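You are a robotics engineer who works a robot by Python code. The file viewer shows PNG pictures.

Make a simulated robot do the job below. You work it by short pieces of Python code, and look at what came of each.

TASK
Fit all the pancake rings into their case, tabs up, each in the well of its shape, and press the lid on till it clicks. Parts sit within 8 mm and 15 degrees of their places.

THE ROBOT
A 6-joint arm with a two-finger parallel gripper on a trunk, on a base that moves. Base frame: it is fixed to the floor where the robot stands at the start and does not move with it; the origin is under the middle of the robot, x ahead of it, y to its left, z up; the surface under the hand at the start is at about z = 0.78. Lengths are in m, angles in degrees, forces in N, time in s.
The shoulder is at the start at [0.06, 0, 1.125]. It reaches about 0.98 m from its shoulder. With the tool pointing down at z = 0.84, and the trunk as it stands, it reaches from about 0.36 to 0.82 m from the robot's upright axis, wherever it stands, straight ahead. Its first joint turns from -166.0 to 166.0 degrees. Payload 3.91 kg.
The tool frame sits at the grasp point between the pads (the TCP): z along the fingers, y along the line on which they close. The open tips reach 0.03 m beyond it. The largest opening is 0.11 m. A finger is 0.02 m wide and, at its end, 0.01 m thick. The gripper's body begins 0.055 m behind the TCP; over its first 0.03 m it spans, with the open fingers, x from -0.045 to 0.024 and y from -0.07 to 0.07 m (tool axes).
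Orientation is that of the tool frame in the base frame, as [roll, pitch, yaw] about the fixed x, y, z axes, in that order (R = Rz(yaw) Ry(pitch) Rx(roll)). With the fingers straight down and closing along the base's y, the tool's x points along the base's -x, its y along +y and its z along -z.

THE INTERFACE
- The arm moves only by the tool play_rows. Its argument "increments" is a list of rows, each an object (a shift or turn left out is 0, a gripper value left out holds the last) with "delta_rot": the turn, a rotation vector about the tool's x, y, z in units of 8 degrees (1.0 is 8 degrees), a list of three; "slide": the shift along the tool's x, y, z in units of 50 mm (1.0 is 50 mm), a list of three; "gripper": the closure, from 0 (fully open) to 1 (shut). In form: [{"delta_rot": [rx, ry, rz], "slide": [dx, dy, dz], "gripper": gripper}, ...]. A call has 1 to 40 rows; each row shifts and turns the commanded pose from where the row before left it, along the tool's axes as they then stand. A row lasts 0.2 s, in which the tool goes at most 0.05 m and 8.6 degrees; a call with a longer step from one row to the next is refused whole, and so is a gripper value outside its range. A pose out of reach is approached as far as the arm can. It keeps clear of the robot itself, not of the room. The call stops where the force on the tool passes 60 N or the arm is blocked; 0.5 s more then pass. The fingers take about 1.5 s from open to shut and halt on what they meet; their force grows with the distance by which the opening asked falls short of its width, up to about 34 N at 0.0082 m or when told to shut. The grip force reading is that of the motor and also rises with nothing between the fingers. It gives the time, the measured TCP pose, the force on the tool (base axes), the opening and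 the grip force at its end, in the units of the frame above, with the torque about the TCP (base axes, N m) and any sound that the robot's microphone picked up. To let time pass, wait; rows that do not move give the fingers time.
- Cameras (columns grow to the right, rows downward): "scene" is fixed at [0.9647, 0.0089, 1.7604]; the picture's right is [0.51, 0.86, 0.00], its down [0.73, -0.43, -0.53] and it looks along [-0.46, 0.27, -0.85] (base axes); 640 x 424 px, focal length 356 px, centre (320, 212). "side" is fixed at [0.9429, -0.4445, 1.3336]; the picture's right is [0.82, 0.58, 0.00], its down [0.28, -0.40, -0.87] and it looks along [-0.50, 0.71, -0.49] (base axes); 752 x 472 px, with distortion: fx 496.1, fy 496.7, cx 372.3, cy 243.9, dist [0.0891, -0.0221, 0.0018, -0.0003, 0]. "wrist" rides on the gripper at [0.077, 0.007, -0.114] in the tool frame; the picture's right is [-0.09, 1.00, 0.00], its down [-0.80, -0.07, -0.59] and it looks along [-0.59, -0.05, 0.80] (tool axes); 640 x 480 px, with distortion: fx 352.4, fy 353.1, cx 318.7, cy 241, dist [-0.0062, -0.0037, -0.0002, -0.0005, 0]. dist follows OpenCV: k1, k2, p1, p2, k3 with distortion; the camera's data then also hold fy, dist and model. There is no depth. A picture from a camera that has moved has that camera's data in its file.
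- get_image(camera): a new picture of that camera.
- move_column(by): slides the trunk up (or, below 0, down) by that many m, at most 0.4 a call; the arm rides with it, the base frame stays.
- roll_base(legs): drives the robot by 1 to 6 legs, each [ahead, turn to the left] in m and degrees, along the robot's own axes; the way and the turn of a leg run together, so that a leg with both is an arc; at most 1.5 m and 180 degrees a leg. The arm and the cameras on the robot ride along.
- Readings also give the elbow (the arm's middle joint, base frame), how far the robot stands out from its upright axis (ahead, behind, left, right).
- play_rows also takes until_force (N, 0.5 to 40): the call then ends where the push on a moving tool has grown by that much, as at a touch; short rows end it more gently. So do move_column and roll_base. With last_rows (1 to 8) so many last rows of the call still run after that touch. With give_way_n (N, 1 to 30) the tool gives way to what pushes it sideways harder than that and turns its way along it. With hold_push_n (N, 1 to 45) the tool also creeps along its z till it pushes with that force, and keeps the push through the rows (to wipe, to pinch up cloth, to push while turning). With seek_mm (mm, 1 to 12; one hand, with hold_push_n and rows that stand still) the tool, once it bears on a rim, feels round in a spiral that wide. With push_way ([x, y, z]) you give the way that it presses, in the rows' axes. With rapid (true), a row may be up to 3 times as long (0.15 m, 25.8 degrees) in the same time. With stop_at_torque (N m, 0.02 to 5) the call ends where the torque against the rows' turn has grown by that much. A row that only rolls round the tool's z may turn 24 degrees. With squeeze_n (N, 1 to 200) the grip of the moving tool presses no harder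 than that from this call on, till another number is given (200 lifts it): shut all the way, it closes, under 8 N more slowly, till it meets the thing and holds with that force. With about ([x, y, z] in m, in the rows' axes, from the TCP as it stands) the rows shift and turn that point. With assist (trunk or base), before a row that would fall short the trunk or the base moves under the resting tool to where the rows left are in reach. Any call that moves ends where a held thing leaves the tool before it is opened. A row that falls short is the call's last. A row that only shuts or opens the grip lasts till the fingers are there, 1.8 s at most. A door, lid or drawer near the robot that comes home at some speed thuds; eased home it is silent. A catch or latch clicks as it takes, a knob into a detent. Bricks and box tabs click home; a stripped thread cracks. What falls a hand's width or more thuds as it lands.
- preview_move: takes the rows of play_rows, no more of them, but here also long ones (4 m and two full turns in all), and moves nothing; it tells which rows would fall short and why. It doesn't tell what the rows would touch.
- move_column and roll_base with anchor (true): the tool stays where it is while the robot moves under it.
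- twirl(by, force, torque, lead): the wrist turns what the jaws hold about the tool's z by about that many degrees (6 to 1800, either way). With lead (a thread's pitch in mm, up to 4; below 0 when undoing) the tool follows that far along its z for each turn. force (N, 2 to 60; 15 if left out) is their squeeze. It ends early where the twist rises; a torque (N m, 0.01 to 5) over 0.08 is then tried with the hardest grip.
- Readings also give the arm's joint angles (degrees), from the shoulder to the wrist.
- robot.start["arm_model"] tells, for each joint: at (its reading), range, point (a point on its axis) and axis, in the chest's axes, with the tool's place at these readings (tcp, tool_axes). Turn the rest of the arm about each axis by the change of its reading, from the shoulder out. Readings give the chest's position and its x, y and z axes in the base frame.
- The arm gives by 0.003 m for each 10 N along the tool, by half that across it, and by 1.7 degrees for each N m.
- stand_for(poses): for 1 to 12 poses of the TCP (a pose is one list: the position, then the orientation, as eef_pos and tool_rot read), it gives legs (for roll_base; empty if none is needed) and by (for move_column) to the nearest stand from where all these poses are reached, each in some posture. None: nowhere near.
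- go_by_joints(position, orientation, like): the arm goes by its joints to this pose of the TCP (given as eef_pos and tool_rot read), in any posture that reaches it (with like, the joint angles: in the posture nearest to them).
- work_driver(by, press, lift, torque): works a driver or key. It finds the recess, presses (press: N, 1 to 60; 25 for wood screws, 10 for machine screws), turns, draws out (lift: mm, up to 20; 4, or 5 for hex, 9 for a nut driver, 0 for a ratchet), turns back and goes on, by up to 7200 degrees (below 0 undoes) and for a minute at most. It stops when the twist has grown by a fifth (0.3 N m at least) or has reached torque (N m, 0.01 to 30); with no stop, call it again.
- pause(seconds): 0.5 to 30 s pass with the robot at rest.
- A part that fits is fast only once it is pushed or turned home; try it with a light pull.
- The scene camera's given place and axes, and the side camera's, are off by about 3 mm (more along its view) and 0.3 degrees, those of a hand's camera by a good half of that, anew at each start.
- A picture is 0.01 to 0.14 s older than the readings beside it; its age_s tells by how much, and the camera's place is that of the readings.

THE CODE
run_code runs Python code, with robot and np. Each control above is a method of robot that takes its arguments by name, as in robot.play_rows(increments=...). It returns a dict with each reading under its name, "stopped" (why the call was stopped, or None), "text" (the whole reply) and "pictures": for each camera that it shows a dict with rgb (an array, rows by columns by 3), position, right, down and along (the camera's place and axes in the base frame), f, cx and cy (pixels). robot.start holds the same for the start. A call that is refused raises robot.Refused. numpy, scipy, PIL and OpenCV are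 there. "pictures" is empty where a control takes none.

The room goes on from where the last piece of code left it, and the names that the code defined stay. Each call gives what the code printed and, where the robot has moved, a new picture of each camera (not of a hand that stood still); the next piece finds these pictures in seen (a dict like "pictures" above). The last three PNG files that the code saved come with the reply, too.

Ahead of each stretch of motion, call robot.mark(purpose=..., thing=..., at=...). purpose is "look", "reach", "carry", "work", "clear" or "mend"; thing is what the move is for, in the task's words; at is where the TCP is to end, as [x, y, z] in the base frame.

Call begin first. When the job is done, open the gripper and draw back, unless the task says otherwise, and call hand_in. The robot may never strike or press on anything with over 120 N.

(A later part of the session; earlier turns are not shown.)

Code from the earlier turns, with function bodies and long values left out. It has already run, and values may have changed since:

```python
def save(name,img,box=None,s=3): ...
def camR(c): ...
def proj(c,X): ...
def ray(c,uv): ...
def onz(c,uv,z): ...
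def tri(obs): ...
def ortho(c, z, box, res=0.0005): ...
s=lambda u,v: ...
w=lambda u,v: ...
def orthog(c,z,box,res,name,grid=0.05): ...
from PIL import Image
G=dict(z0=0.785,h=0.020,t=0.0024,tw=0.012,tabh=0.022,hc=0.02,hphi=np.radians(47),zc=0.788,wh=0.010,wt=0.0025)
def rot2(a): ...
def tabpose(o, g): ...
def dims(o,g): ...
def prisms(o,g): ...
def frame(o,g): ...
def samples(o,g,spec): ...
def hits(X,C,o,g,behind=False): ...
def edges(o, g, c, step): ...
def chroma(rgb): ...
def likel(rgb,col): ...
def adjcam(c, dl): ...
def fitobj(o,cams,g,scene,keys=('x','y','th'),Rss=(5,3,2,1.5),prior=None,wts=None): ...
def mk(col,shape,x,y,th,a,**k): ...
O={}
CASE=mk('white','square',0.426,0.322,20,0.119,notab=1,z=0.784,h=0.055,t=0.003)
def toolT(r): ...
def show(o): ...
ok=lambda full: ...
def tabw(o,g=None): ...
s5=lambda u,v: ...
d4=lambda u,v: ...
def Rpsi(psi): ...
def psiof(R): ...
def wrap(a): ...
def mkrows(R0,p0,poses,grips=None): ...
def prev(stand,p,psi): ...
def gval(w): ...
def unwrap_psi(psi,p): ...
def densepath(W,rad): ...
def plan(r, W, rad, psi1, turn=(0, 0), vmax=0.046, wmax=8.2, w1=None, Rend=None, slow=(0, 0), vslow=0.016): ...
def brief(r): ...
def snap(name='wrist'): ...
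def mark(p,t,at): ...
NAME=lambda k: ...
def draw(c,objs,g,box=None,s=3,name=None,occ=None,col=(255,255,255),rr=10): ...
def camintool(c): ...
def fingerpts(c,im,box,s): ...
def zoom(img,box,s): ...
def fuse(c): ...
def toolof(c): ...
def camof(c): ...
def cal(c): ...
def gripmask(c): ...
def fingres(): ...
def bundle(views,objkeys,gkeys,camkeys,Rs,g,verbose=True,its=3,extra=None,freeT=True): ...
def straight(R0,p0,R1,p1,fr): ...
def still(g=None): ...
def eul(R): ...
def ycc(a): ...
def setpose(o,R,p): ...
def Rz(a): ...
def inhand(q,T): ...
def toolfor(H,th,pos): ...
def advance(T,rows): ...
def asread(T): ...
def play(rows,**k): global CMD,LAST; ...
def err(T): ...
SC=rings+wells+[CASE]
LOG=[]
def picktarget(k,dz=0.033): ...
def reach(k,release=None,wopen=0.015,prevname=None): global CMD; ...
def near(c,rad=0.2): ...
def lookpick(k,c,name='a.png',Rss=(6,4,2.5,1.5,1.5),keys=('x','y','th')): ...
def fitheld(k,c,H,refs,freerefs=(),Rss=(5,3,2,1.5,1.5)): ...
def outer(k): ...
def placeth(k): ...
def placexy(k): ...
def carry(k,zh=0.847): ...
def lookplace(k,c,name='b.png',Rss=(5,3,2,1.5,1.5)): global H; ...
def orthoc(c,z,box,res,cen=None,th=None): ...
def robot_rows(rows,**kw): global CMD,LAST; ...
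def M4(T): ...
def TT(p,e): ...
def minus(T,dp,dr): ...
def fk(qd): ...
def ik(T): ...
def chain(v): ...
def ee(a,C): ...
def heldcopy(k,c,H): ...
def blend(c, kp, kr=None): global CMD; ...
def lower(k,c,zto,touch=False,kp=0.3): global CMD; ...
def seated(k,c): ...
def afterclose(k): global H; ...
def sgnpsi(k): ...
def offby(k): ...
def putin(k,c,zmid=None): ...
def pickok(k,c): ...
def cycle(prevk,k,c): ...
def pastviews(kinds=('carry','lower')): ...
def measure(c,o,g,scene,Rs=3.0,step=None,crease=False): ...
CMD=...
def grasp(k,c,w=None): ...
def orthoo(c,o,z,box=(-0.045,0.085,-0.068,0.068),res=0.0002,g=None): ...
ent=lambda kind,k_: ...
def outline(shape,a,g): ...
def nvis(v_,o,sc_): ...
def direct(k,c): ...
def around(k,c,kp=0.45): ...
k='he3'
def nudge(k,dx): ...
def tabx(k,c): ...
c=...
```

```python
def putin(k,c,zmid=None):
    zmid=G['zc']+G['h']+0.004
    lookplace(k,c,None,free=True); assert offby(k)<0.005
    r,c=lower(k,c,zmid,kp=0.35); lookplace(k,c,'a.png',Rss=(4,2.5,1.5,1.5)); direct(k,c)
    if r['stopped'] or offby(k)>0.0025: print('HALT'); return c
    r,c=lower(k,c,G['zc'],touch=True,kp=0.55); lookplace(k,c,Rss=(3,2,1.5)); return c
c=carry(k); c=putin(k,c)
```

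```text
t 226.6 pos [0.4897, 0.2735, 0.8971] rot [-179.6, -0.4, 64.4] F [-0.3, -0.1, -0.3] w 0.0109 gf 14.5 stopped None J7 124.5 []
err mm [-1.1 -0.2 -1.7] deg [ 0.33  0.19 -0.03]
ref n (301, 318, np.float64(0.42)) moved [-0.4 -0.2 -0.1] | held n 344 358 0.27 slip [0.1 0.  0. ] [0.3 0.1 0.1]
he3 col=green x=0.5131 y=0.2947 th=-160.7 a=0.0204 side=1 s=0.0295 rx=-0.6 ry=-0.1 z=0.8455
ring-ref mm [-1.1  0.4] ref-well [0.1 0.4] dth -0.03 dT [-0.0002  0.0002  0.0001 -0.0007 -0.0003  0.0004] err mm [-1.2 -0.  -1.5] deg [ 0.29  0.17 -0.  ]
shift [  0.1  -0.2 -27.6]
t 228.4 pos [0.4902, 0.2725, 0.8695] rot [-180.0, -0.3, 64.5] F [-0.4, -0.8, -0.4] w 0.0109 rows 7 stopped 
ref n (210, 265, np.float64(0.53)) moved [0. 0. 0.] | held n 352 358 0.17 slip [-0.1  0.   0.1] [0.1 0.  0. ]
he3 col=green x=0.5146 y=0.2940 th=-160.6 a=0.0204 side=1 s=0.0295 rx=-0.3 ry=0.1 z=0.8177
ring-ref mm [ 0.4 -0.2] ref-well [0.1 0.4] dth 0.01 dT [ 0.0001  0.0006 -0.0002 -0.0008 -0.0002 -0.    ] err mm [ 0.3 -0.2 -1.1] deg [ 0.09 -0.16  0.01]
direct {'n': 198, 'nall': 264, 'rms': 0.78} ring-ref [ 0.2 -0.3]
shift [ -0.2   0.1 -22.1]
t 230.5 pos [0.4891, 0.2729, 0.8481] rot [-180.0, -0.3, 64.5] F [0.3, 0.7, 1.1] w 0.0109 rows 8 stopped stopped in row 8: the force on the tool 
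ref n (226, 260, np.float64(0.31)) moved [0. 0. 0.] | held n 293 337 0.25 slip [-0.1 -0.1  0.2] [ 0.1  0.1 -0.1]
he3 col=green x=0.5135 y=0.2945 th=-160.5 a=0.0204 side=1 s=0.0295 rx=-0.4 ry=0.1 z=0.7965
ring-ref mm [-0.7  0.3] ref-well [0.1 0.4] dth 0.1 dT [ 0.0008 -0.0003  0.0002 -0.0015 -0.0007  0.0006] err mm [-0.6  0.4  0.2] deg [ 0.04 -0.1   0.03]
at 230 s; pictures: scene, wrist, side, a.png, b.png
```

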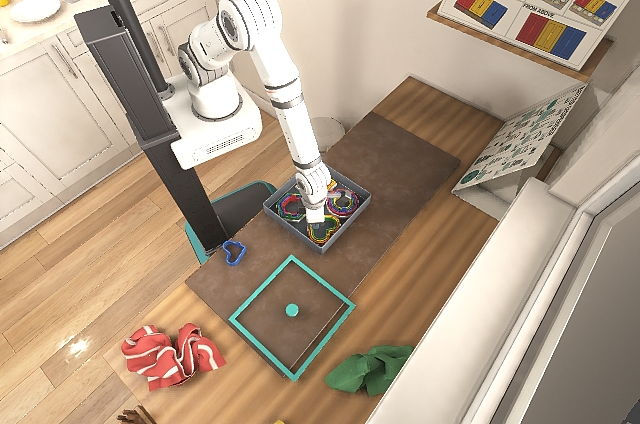

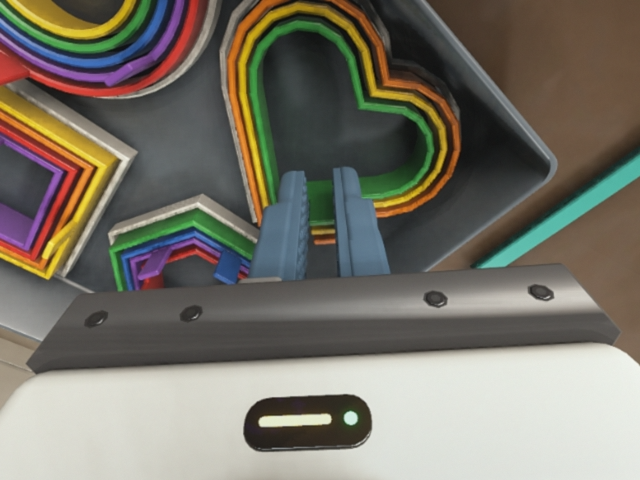

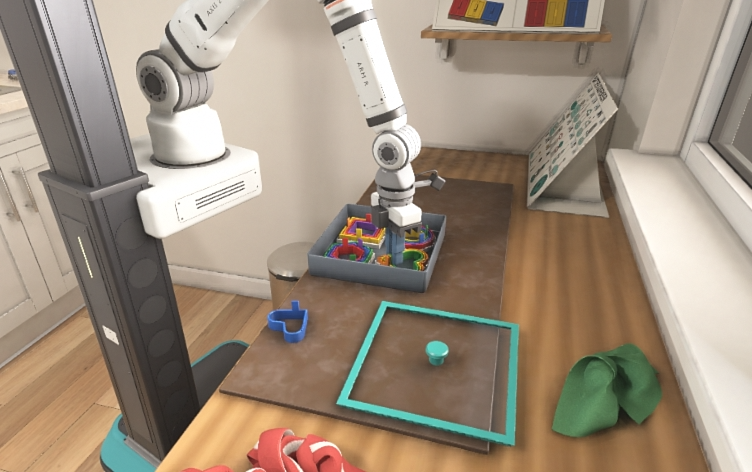

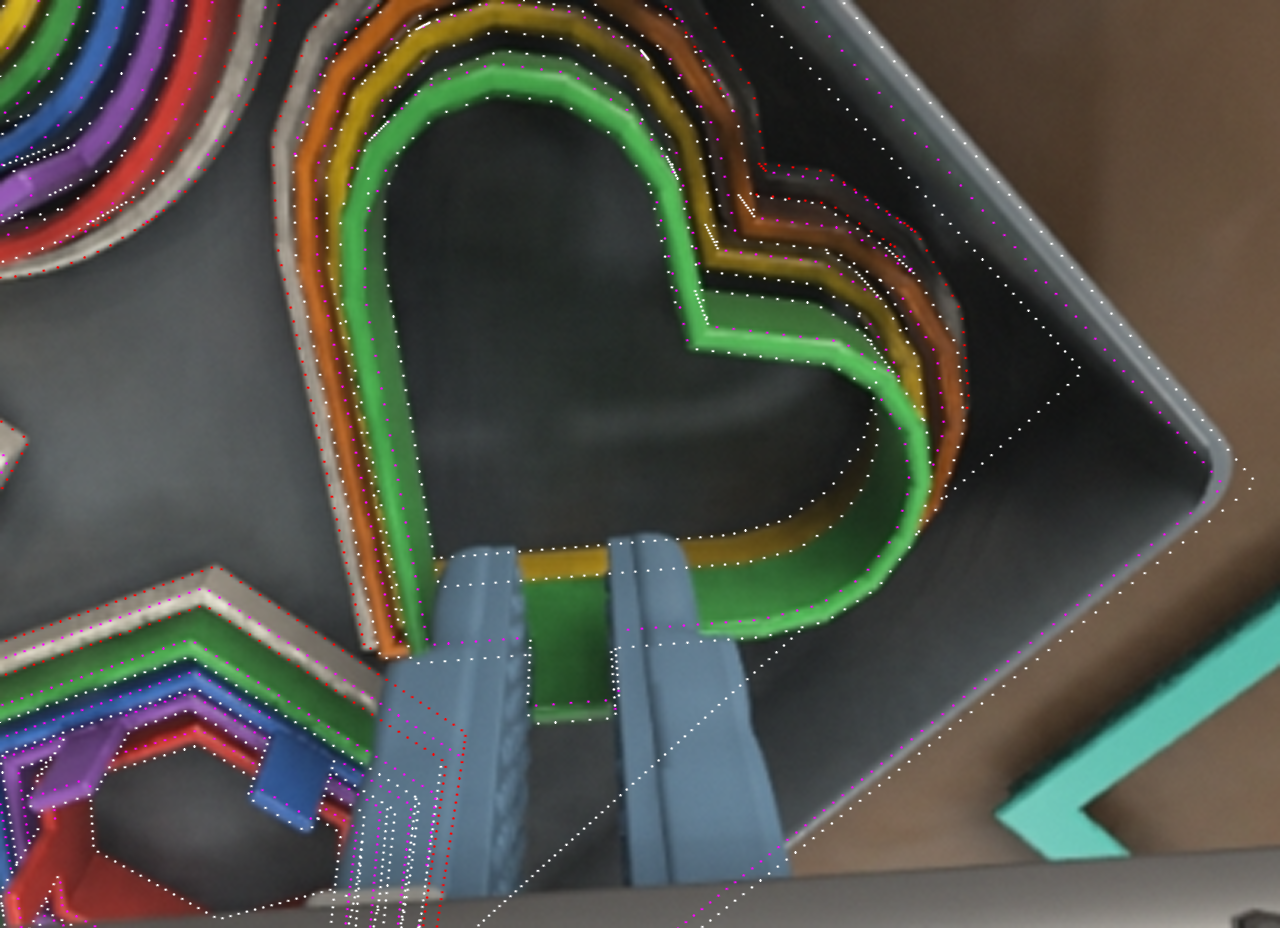

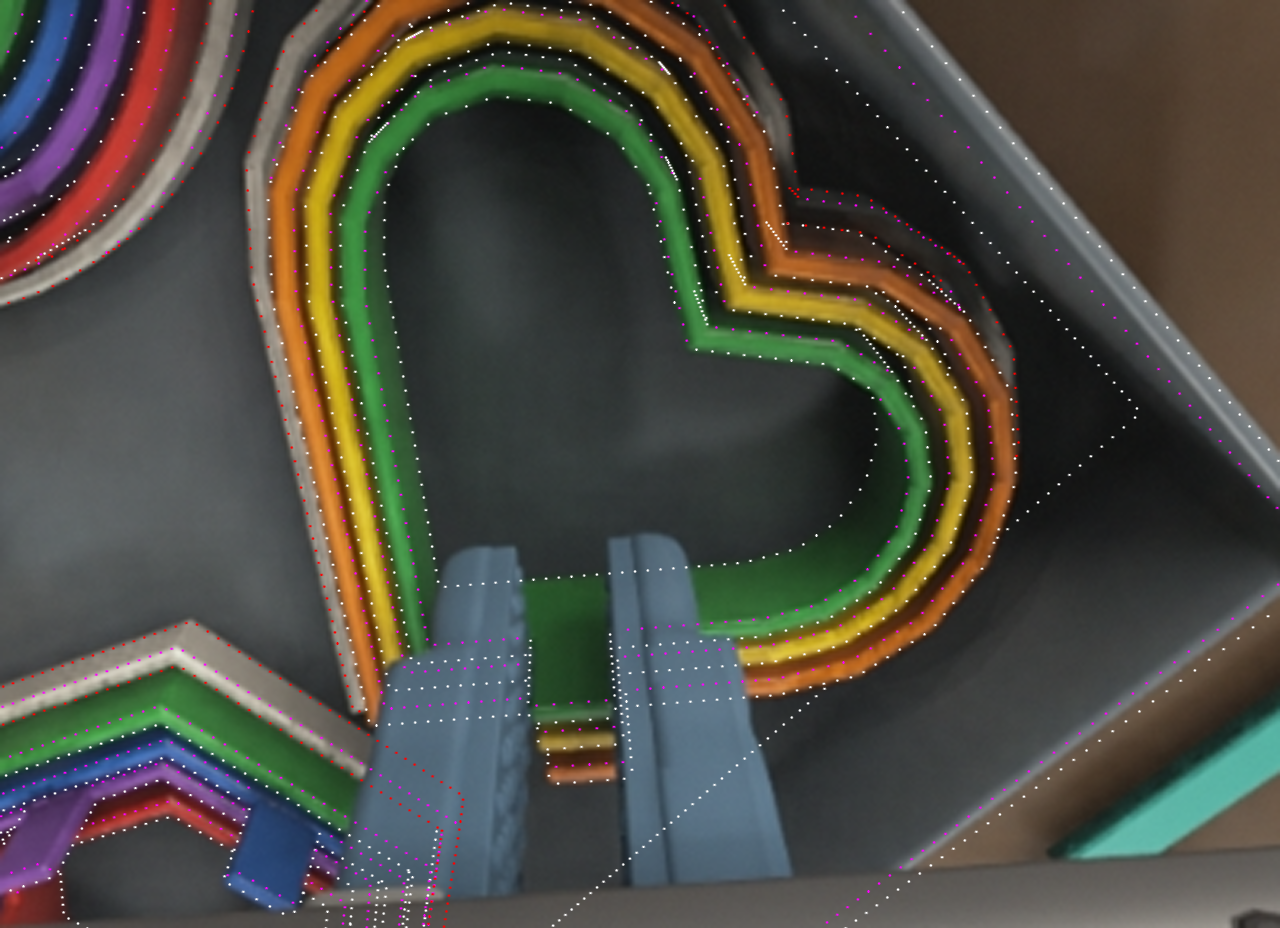

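```python
seated('he3',c); k='he4'
c=reach(k,release=0.018,wopen=0.022,prevname=NAME('he3')); lookpick(k,c,'c.png',keys=('x','y','th','s'))
c=around(k,c,0.35)
```

```text
t 231.0 pos [0.4891, 0.2729, 0.8479] rot [-180.0, -0.3, 64.5] F [-0.3, 0.5, -0.2] w 0.0183 gf 0.1 stopped None J7 125.1 []
t 233.8 pos [0.4364, 0.0413, 0.876] rot [-180.0, 0.0, 124.9] F [0.0, 0.2, -0.3] w 0.0222 gf 0.1 stopped None J7 36.3 []
err mm [-0.4 -0.5  0.7] deg [-0.03  0.02 -0.2 ]
fit n 247 / 249 med 0.2 neighbours 0
he4 col=blue x=0.4371 y=0.0158 th=80.1 a=0.0153 side=1 s=0.0295 moved [-0.8  0.5  0. ] dT [-0.      0.     -0.      0.0001 -0.0001 -0.    ]
tab in tool [ 9.1  0.3 67.2] yaw err 0.2 tool [-179.97    0.01  124.89]
t 235.0 pos [0.4352, 0.043, 0.8424] rot [180.0, 0.1, 124.7] F [0.5, -0.5, -0.3] w 0.0222 gf 0.0 stopped None J7 36.4 []
fit n 181 / 181 med 0.19 neighbours 0
he4 col=blue x=0.4375 y=0.0168 th=80.0 a=0.0153 side=1 s=0.0295 moved [ 0.4  1.  -0.1] dT [-0.      0.     -0.      0.0001  0.     -0.    ]
tab in tool [ 8.6  0.6 33.3] yaw err 0.3 tool [-179.98    0.14  124.75]
err mm [0.3 0.2 0.3] deg [-0.13 -0.07 -0.35]
at 235 s; pictures: scene, wrist, side, c.png, a.png
```

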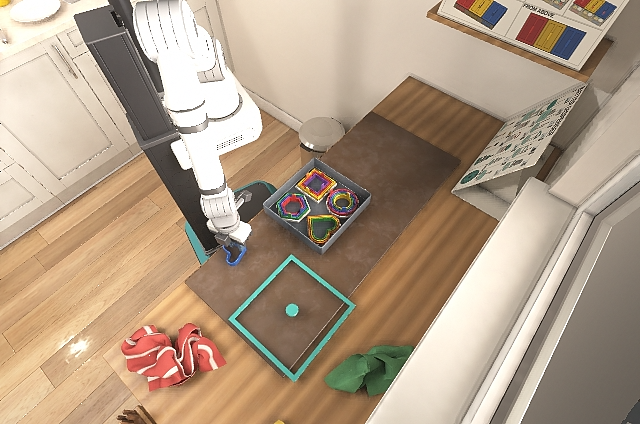

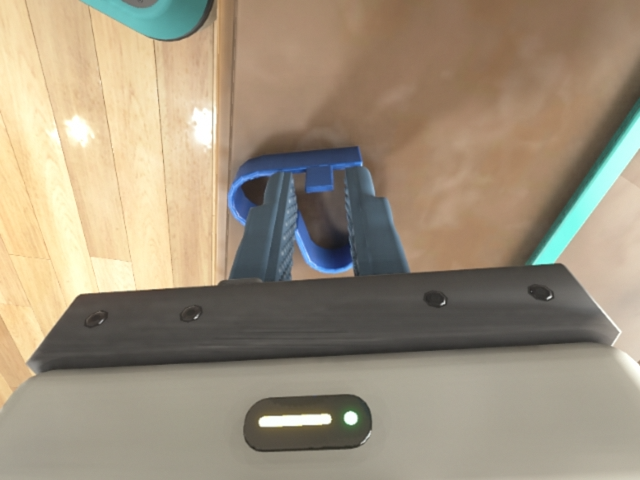

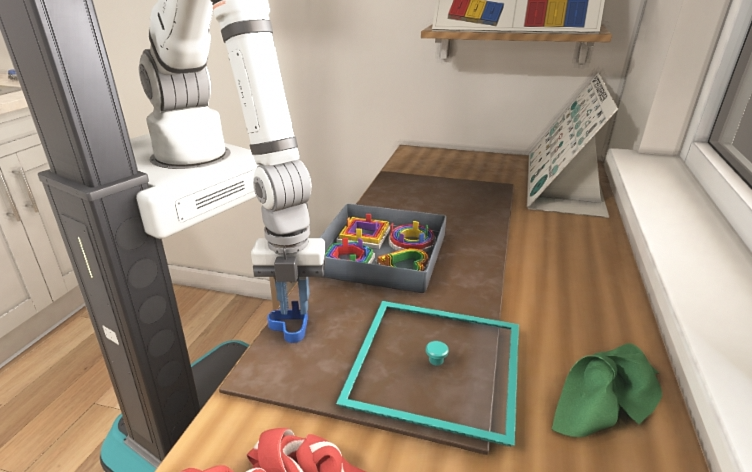

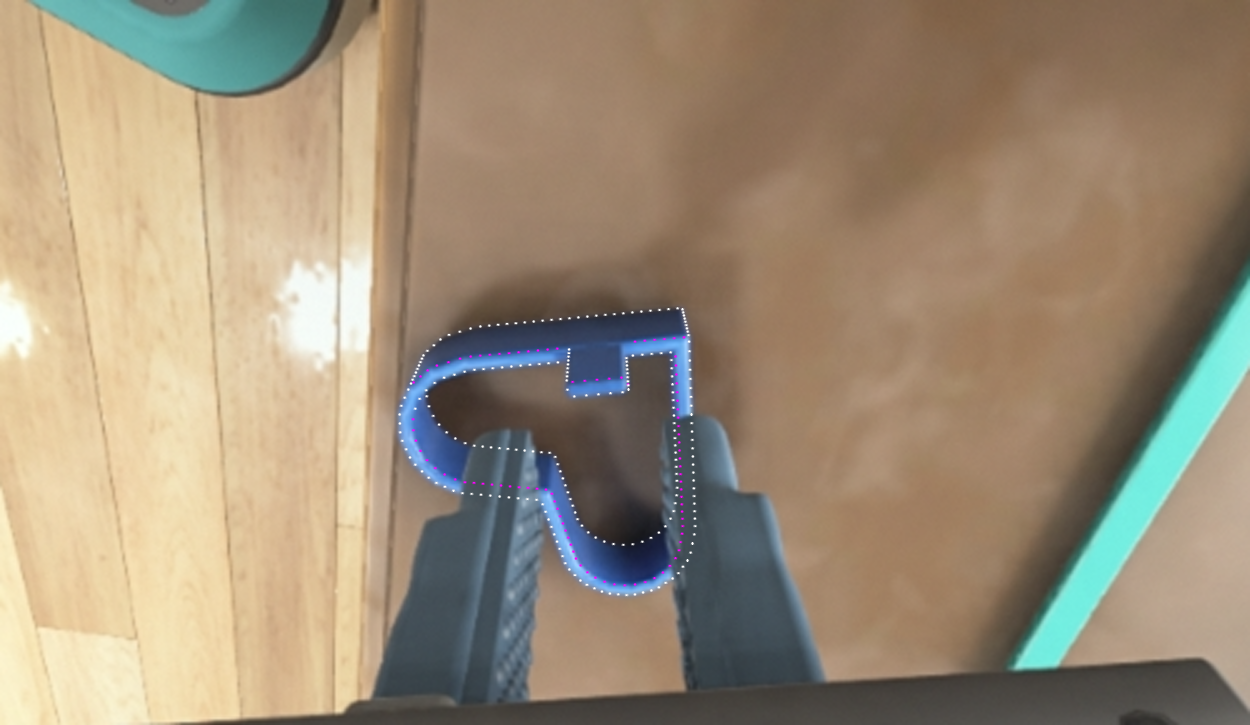

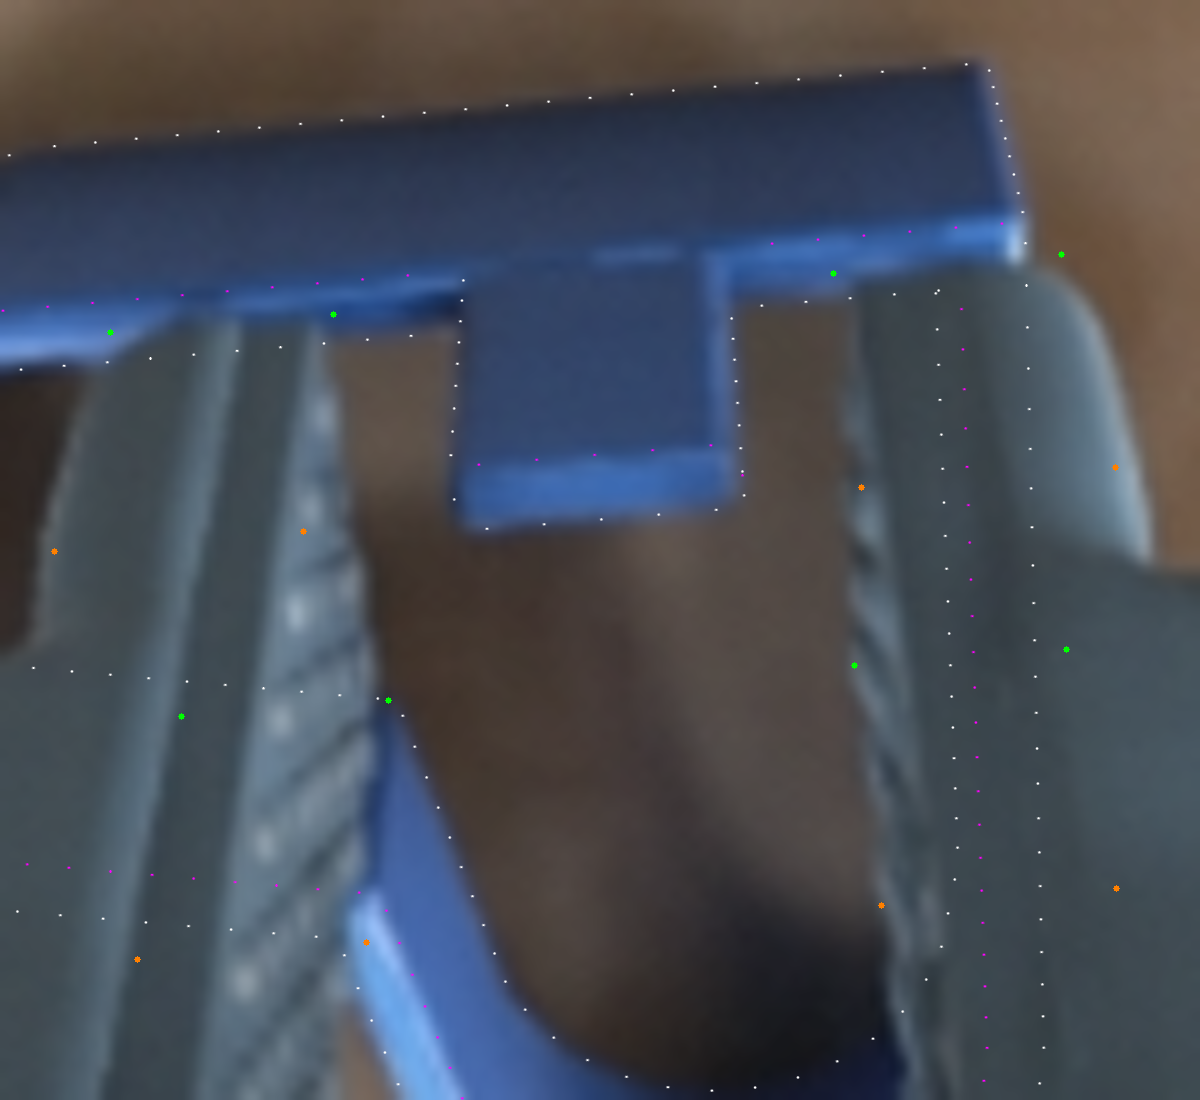

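```python
r=play([still(1)],squeeze_n=15); c=afterclose(k); print(show(O[k]))
draw(cal(c),SC,G,(210,120,400,290),6,'c.png')
assert 0.0105<r['width']<0.0122 and 0.0072<tabx(k,c)<0.009
c=carry(k); lookplace(k,c,'b.png'); assert offby(k)<0.005
r,c=lower(k,c,G['zc']+G['h']+0.004,kp=0.35); lookplace(k,c,'a.png',Rss=(4,2.5,1.5,1.5)); direct(k,c)
```

```text
t 236.2 pos [0.4351, 0.0425, 0.8423] rot [180.0, 0.0, 124.7] F [0.3, 0.0, 0.4] w 0.0111 gf 13.0 stopped None J7 36.2 []
err mm [-0.2 -0.7  0.3] deg [-0.08  0.02 -0.38] tab in tool [ 8.7  0.3 33.3] tool [-179.94    0.05  124.72] dT [-0.      0.     -0.0002  0.0002 -0.     -0.    ]
col=blue x=0.4369 y=0.0159 th=80.4 a=0.0153 side=1 s=0.0295
t 240.4 pos [0.4889, 0.2812, 0.8992] rot [-179.9, 0.2, -116.2] F [0.4, 0.8, -0.6] w 0.011 gf 13.1 stopped None J7 -53.0 []
err mm [-2.6  1.3  0. ] deg [ 0.12 -0.16 -0.04]
ref n (141, 150, np.float64(0.26)) moved [0. 0. 0.] | held n 138 138 0.16 slip [ 0.3  0.1 -0.5] [0.1 0.1 0. ]
he4 col=blue x=0.5119 y=0.2956 th=-160.5 a=0.0153 side=1 s=0.0295 rx=0.1 ry=0.3 z=0.8475
ring-ref mm [-1.6  1. ] ref-well [-0.6  0.6] dth -0.01 dT [ 0.0008  0.     -0.0001  0.0003 -0.0018  0.0005] err mm [-1.8  1.4 -0.1] deg [ 0.14 -0.26 -0.01]
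shift [  0.8  -0.3 -28.6]
t 242.1 pos [0.4942, 0.2785, 0.8726] rot [-179.8, 0.2, -116.3] F [0.0, 0.2, -0.1] w 0.011 rows 7 stopped 
ref n (107, 140, np.float64(0.55)) moved [0. 0. 0.] | held n 127 127 0.12 slip [-0.1 -0.1  0.1] [-0.   0.  -0.1]
he4 col=blue x=0.5158 y=0.2937 th=-160.4 a=0.0153 side=1 s=0.0295 rx=0.2 ry=0.3 z=0.8210
ring-ref mm [ 2.3 -0.8] ref-well [-0.6  0.6] dth 0.08 dT [-0.0005  0.0003  0.      0.0005 -0.0012  0.0013] err mm [ 1.7 -0.6  2.1] deg [ 0.04 -0.29 -0.05]
direct {'n': 102, 'nall': 146, 'rms': 0.56} ring-ref [ 2.2 -0.5]
at 242 s; pictures: scene, wrist, side, c.png, b.png, a.png
```

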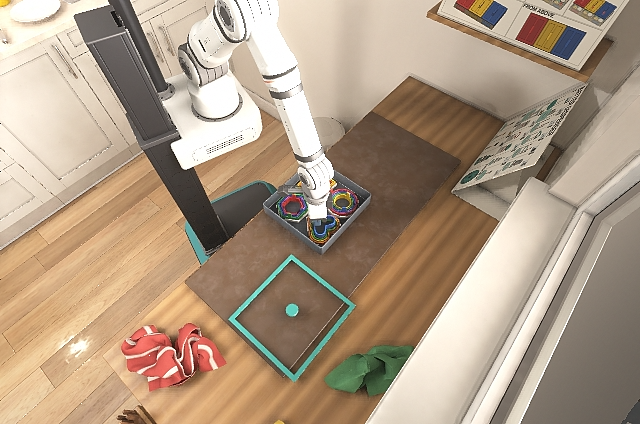

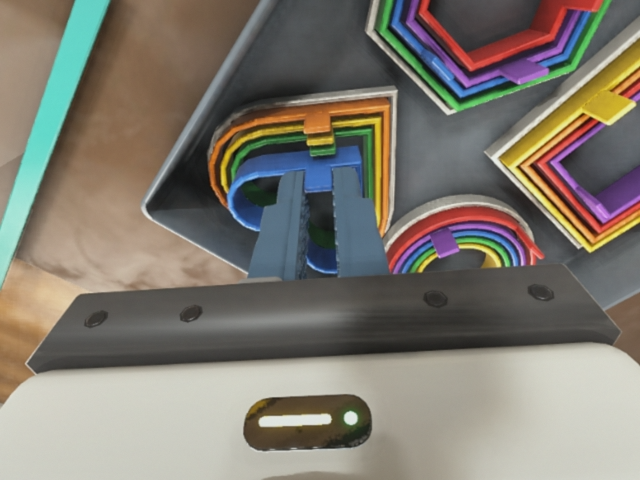

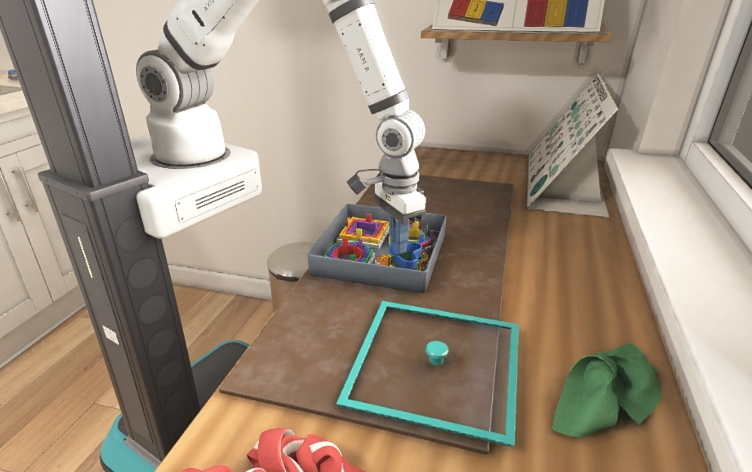

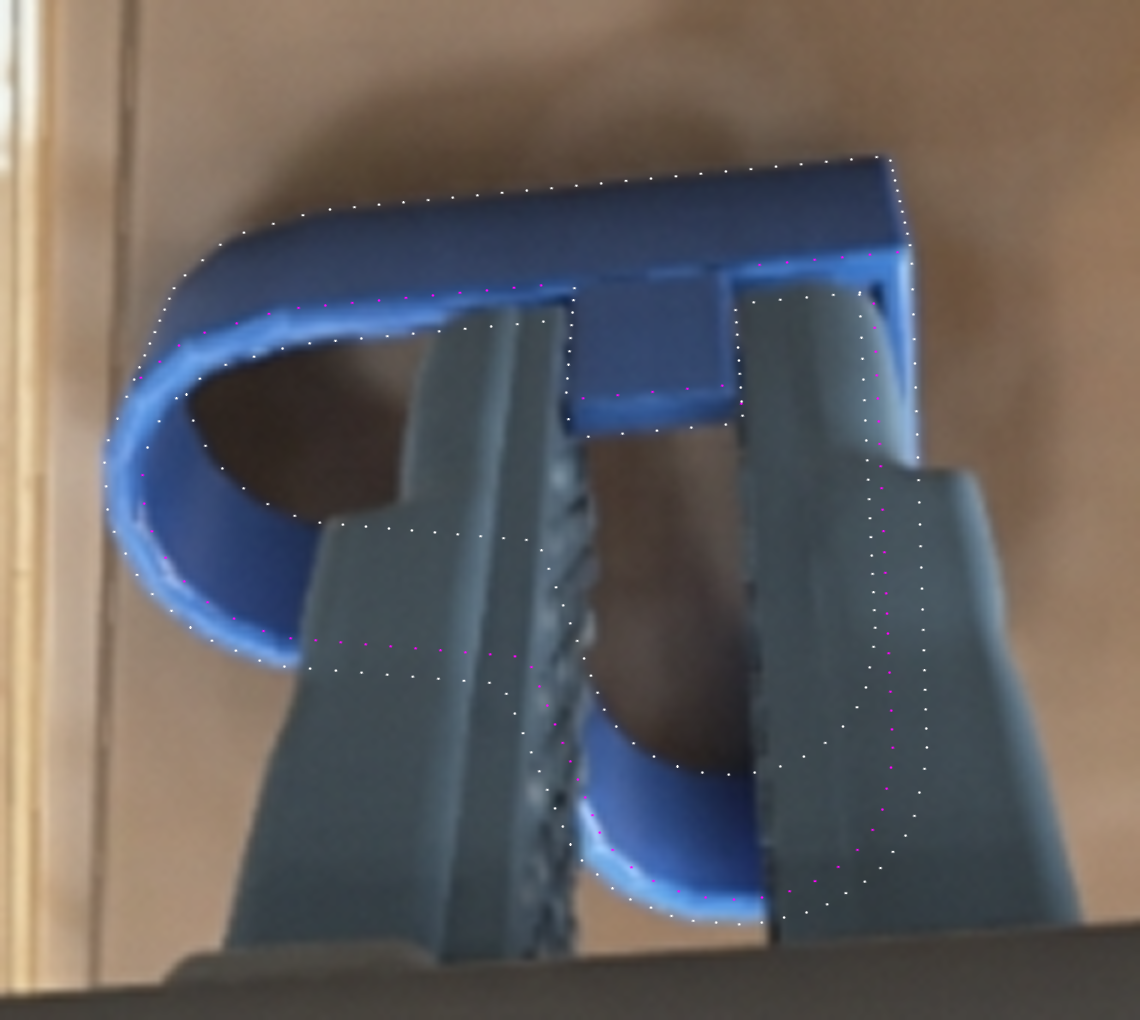

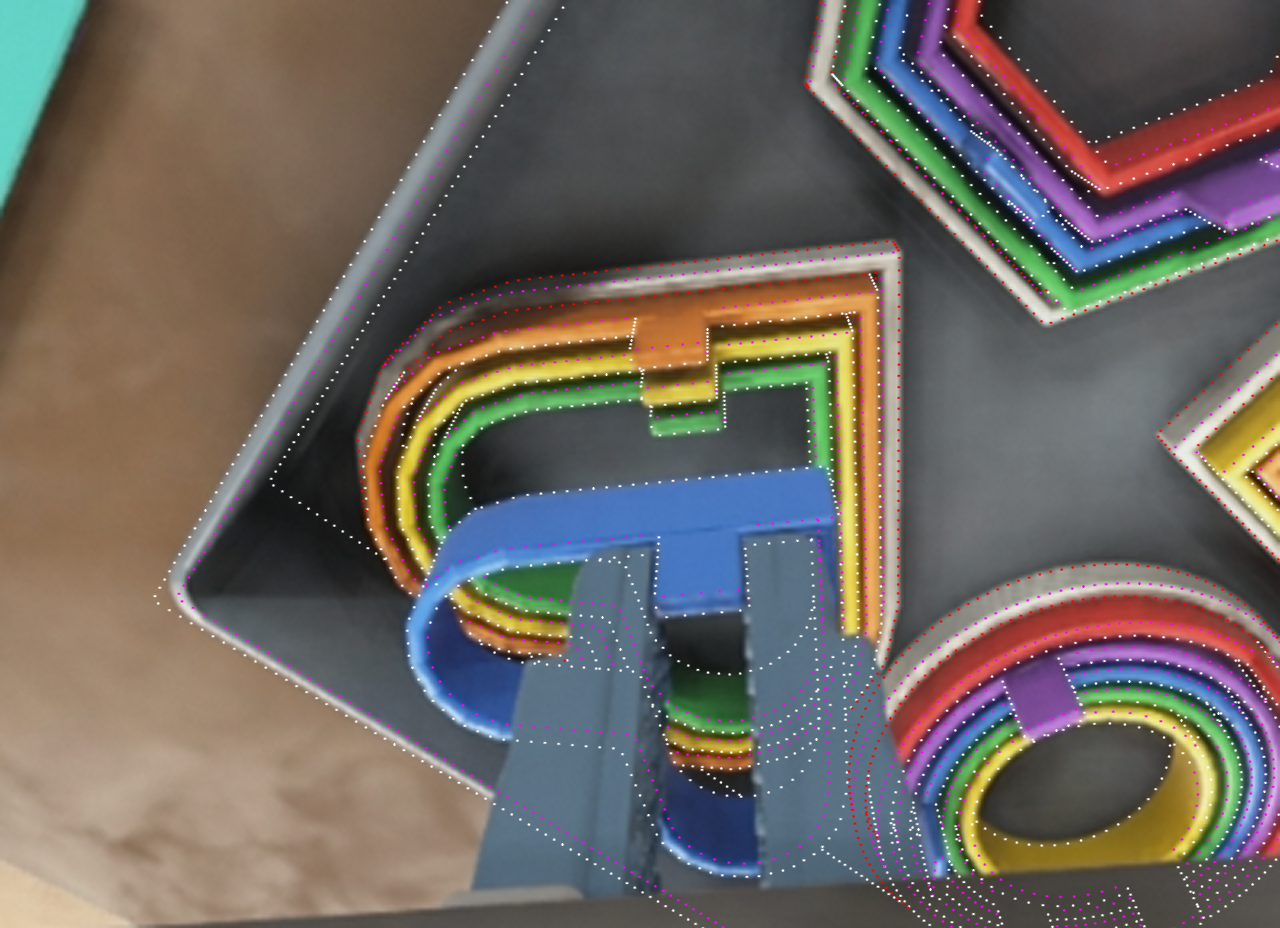

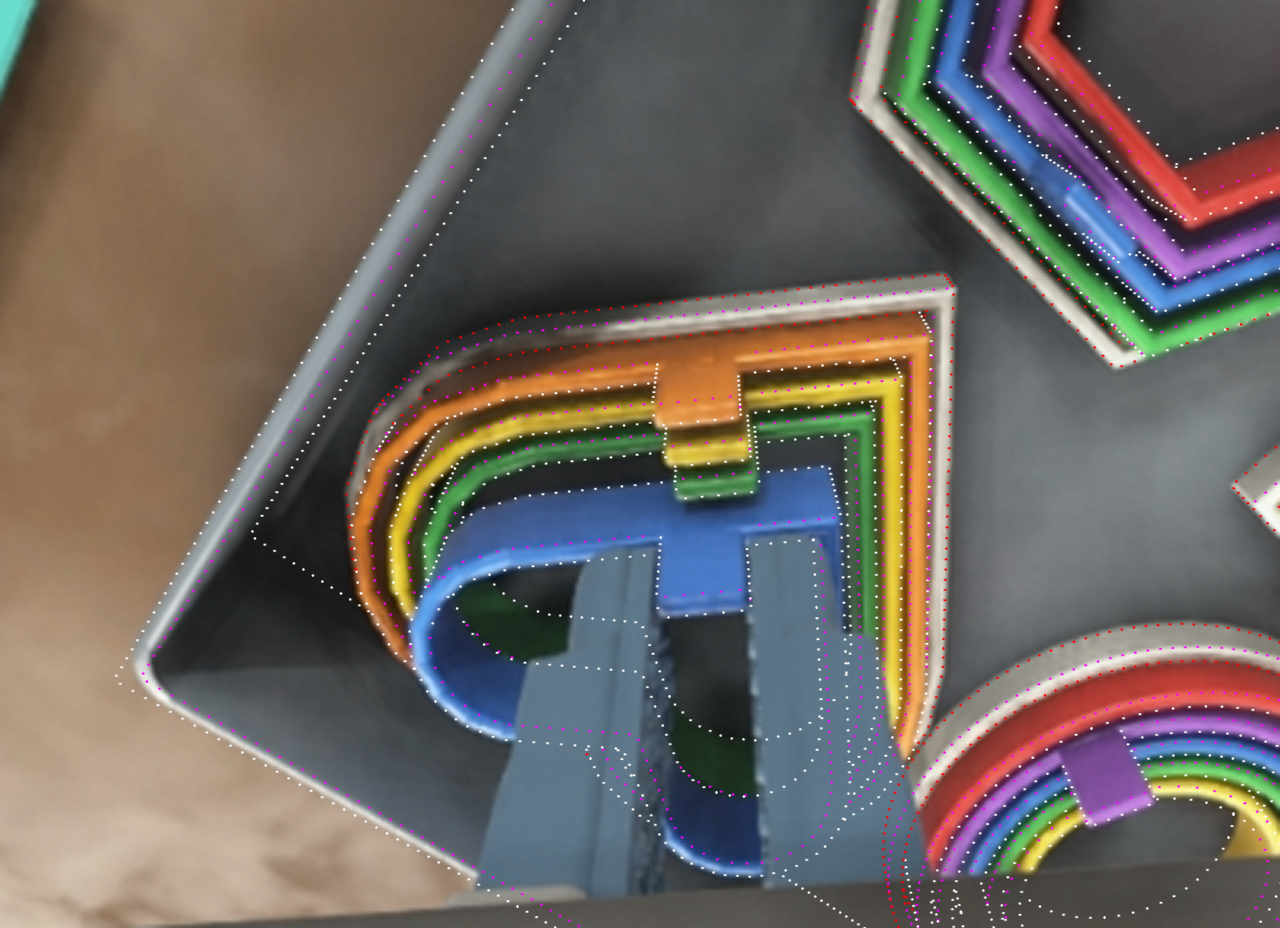

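```python
r,c=lower('he4',c,G['zc'],touch=True,kp=0.55); lookplace('he4',c,Rss=(3,2,1.5))
print(r['text'])
```

```text
shift [ -1.2   0.4 -23.9]
t 244.0 pos [0.4923, 0.2798, 0.8486] rot [-179.9, 0.2, -116.3] F [0.0, 0.7, 2.1] w 0.011 rows 8 stopped stopped in row 7: the force on the tool 
ref n (104, 108, np.float64(0.26)) moved [0. 0. 0.] | held n 52 66 0.1 slip [-0.1  0.1  0.3] [-0.1 -0.  -0. ]
he4 col=blue x=0.5137 y=0.2939 th=-160.5 a=0.0153 side=1 s=0.0295 rx=0.1 ry=0.1 z=0.7973
ring-ref mm [ 0.2 -0.6] ref-well [-0.6  0.6] dth 0.07 dT [ 0.     -0.0002 -0.0001 -0.     -0.0013  0.001 ] err mm [-0.  -0.6 -0.1] deg [ 0.03 -0.15  0.03]
t: 244.0
eef_pos: [0.4923, 0.2798, 0.8486]
tool_rot: [-179.9, 0.2, -116.3]
ft_force: [0.0, 0.7, 2.1]
ft_torque: [0.04, 0.01, 0.01]
width: 0.011
grip_force: 13.2
joint angles: [80.0, 45.2, 0.0, 112.0, 0.4, 22.6, -53.3]
elbow: [0.3152, 0.2444, 1.3799]
joints allow a turn about the tool's z of: [220.0, -120.0]
trunk travel left (down, up): [-0.55, 0.06]
robot x, y, heading: [0.0151, 0.1288, 90.6]
stands out: [0.26, 0.26, 0.265, 0.543]
chest position: [0.0111, 0.1265, 1.1238]
chest axes: [[-0.0138, 0.9999, 0.0001], [-0.9999, -0.0138, 0.0], [0.0, -0.0001, 1.0]]
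stopped in row 7: the force on the tool changed by as much as was asked; the commanded pose now lies on the row's line, as far along as the tool got
at 244 s; pictures: scene, wrist, side, b.png
```

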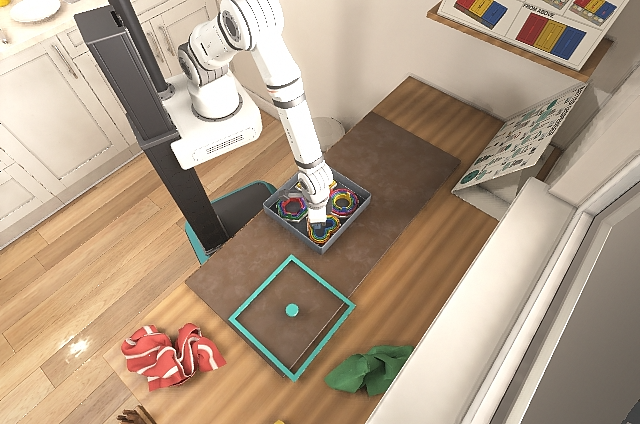

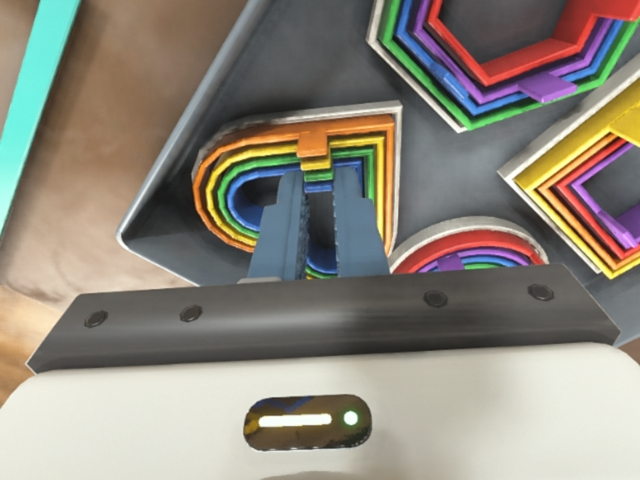

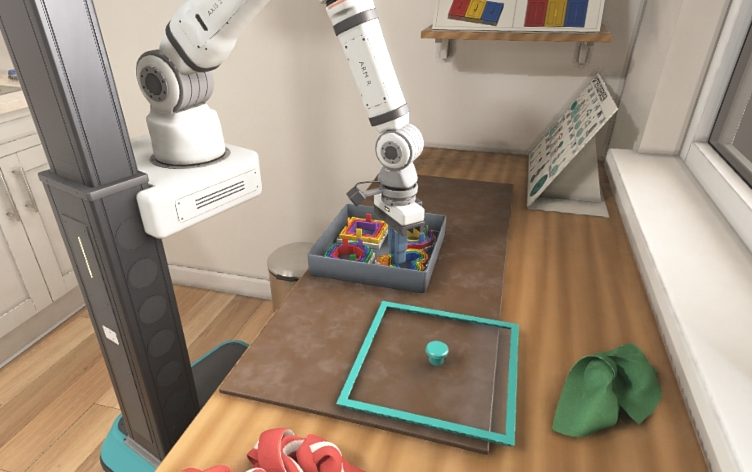

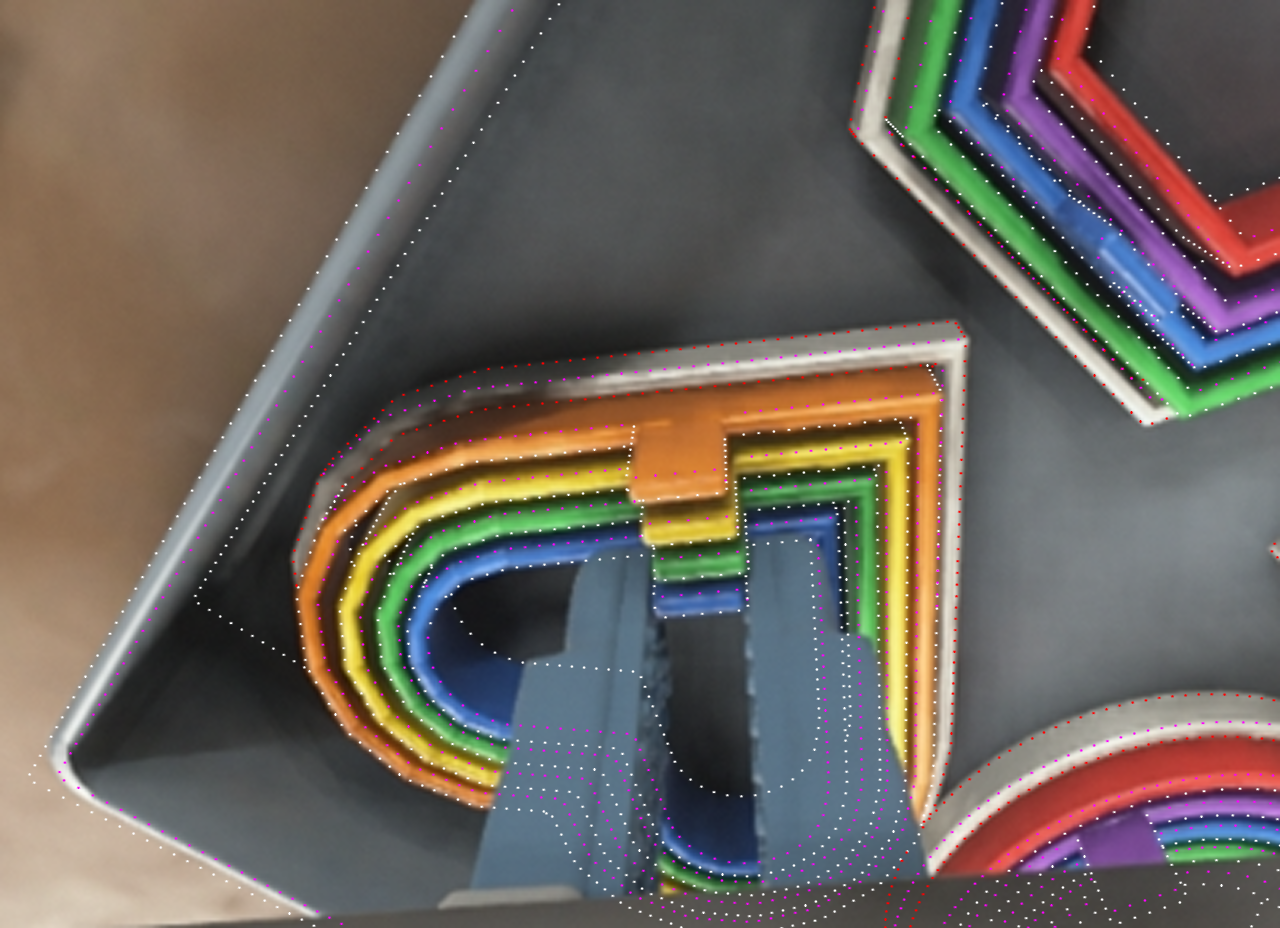

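```python
seated('he4',c)
import inspect
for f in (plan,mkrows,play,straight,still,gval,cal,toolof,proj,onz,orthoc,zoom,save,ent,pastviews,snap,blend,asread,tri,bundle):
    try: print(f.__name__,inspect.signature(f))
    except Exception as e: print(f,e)
print(len(LOG),type(LOG[0]),LOG[0].keys() if hasattr(LOG[0],'keys') else len(LOG[0]))
print(CASE)
print(G)
for i,e in enumerate(LOG):
    print(i,{kk:(v if isinstance(v,(str,int,float)) else type(v).__name__) for kk,v in e.items()} if i<3 else '',end='')
```

```text
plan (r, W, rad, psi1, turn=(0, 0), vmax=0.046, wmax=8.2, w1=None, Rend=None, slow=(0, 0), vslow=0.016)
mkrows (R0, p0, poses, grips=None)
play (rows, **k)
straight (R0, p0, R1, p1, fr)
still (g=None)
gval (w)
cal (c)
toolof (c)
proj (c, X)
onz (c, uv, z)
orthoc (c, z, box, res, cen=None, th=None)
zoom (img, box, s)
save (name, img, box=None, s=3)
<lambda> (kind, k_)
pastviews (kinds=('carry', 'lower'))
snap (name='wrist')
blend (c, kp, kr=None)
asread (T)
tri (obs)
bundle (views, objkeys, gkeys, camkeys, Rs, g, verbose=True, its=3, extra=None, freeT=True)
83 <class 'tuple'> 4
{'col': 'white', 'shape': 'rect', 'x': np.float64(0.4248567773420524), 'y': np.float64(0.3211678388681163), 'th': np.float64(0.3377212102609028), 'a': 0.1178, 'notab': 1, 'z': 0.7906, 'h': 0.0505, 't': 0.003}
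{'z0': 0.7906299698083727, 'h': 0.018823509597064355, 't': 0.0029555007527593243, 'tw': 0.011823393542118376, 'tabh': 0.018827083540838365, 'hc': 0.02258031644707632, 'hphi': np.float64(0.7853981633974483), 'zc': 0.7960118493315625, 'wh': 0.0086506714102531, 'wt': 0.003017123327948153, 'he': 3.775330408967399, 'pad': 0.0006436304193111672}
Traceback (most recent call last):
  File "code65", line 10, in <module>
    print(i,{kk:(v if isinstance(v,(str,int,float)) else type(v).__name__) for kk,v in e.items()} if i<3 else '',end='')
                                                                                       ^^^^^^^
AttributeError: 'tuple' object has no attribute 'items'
at 244 s; pictures: none, as the robot has not moved
```

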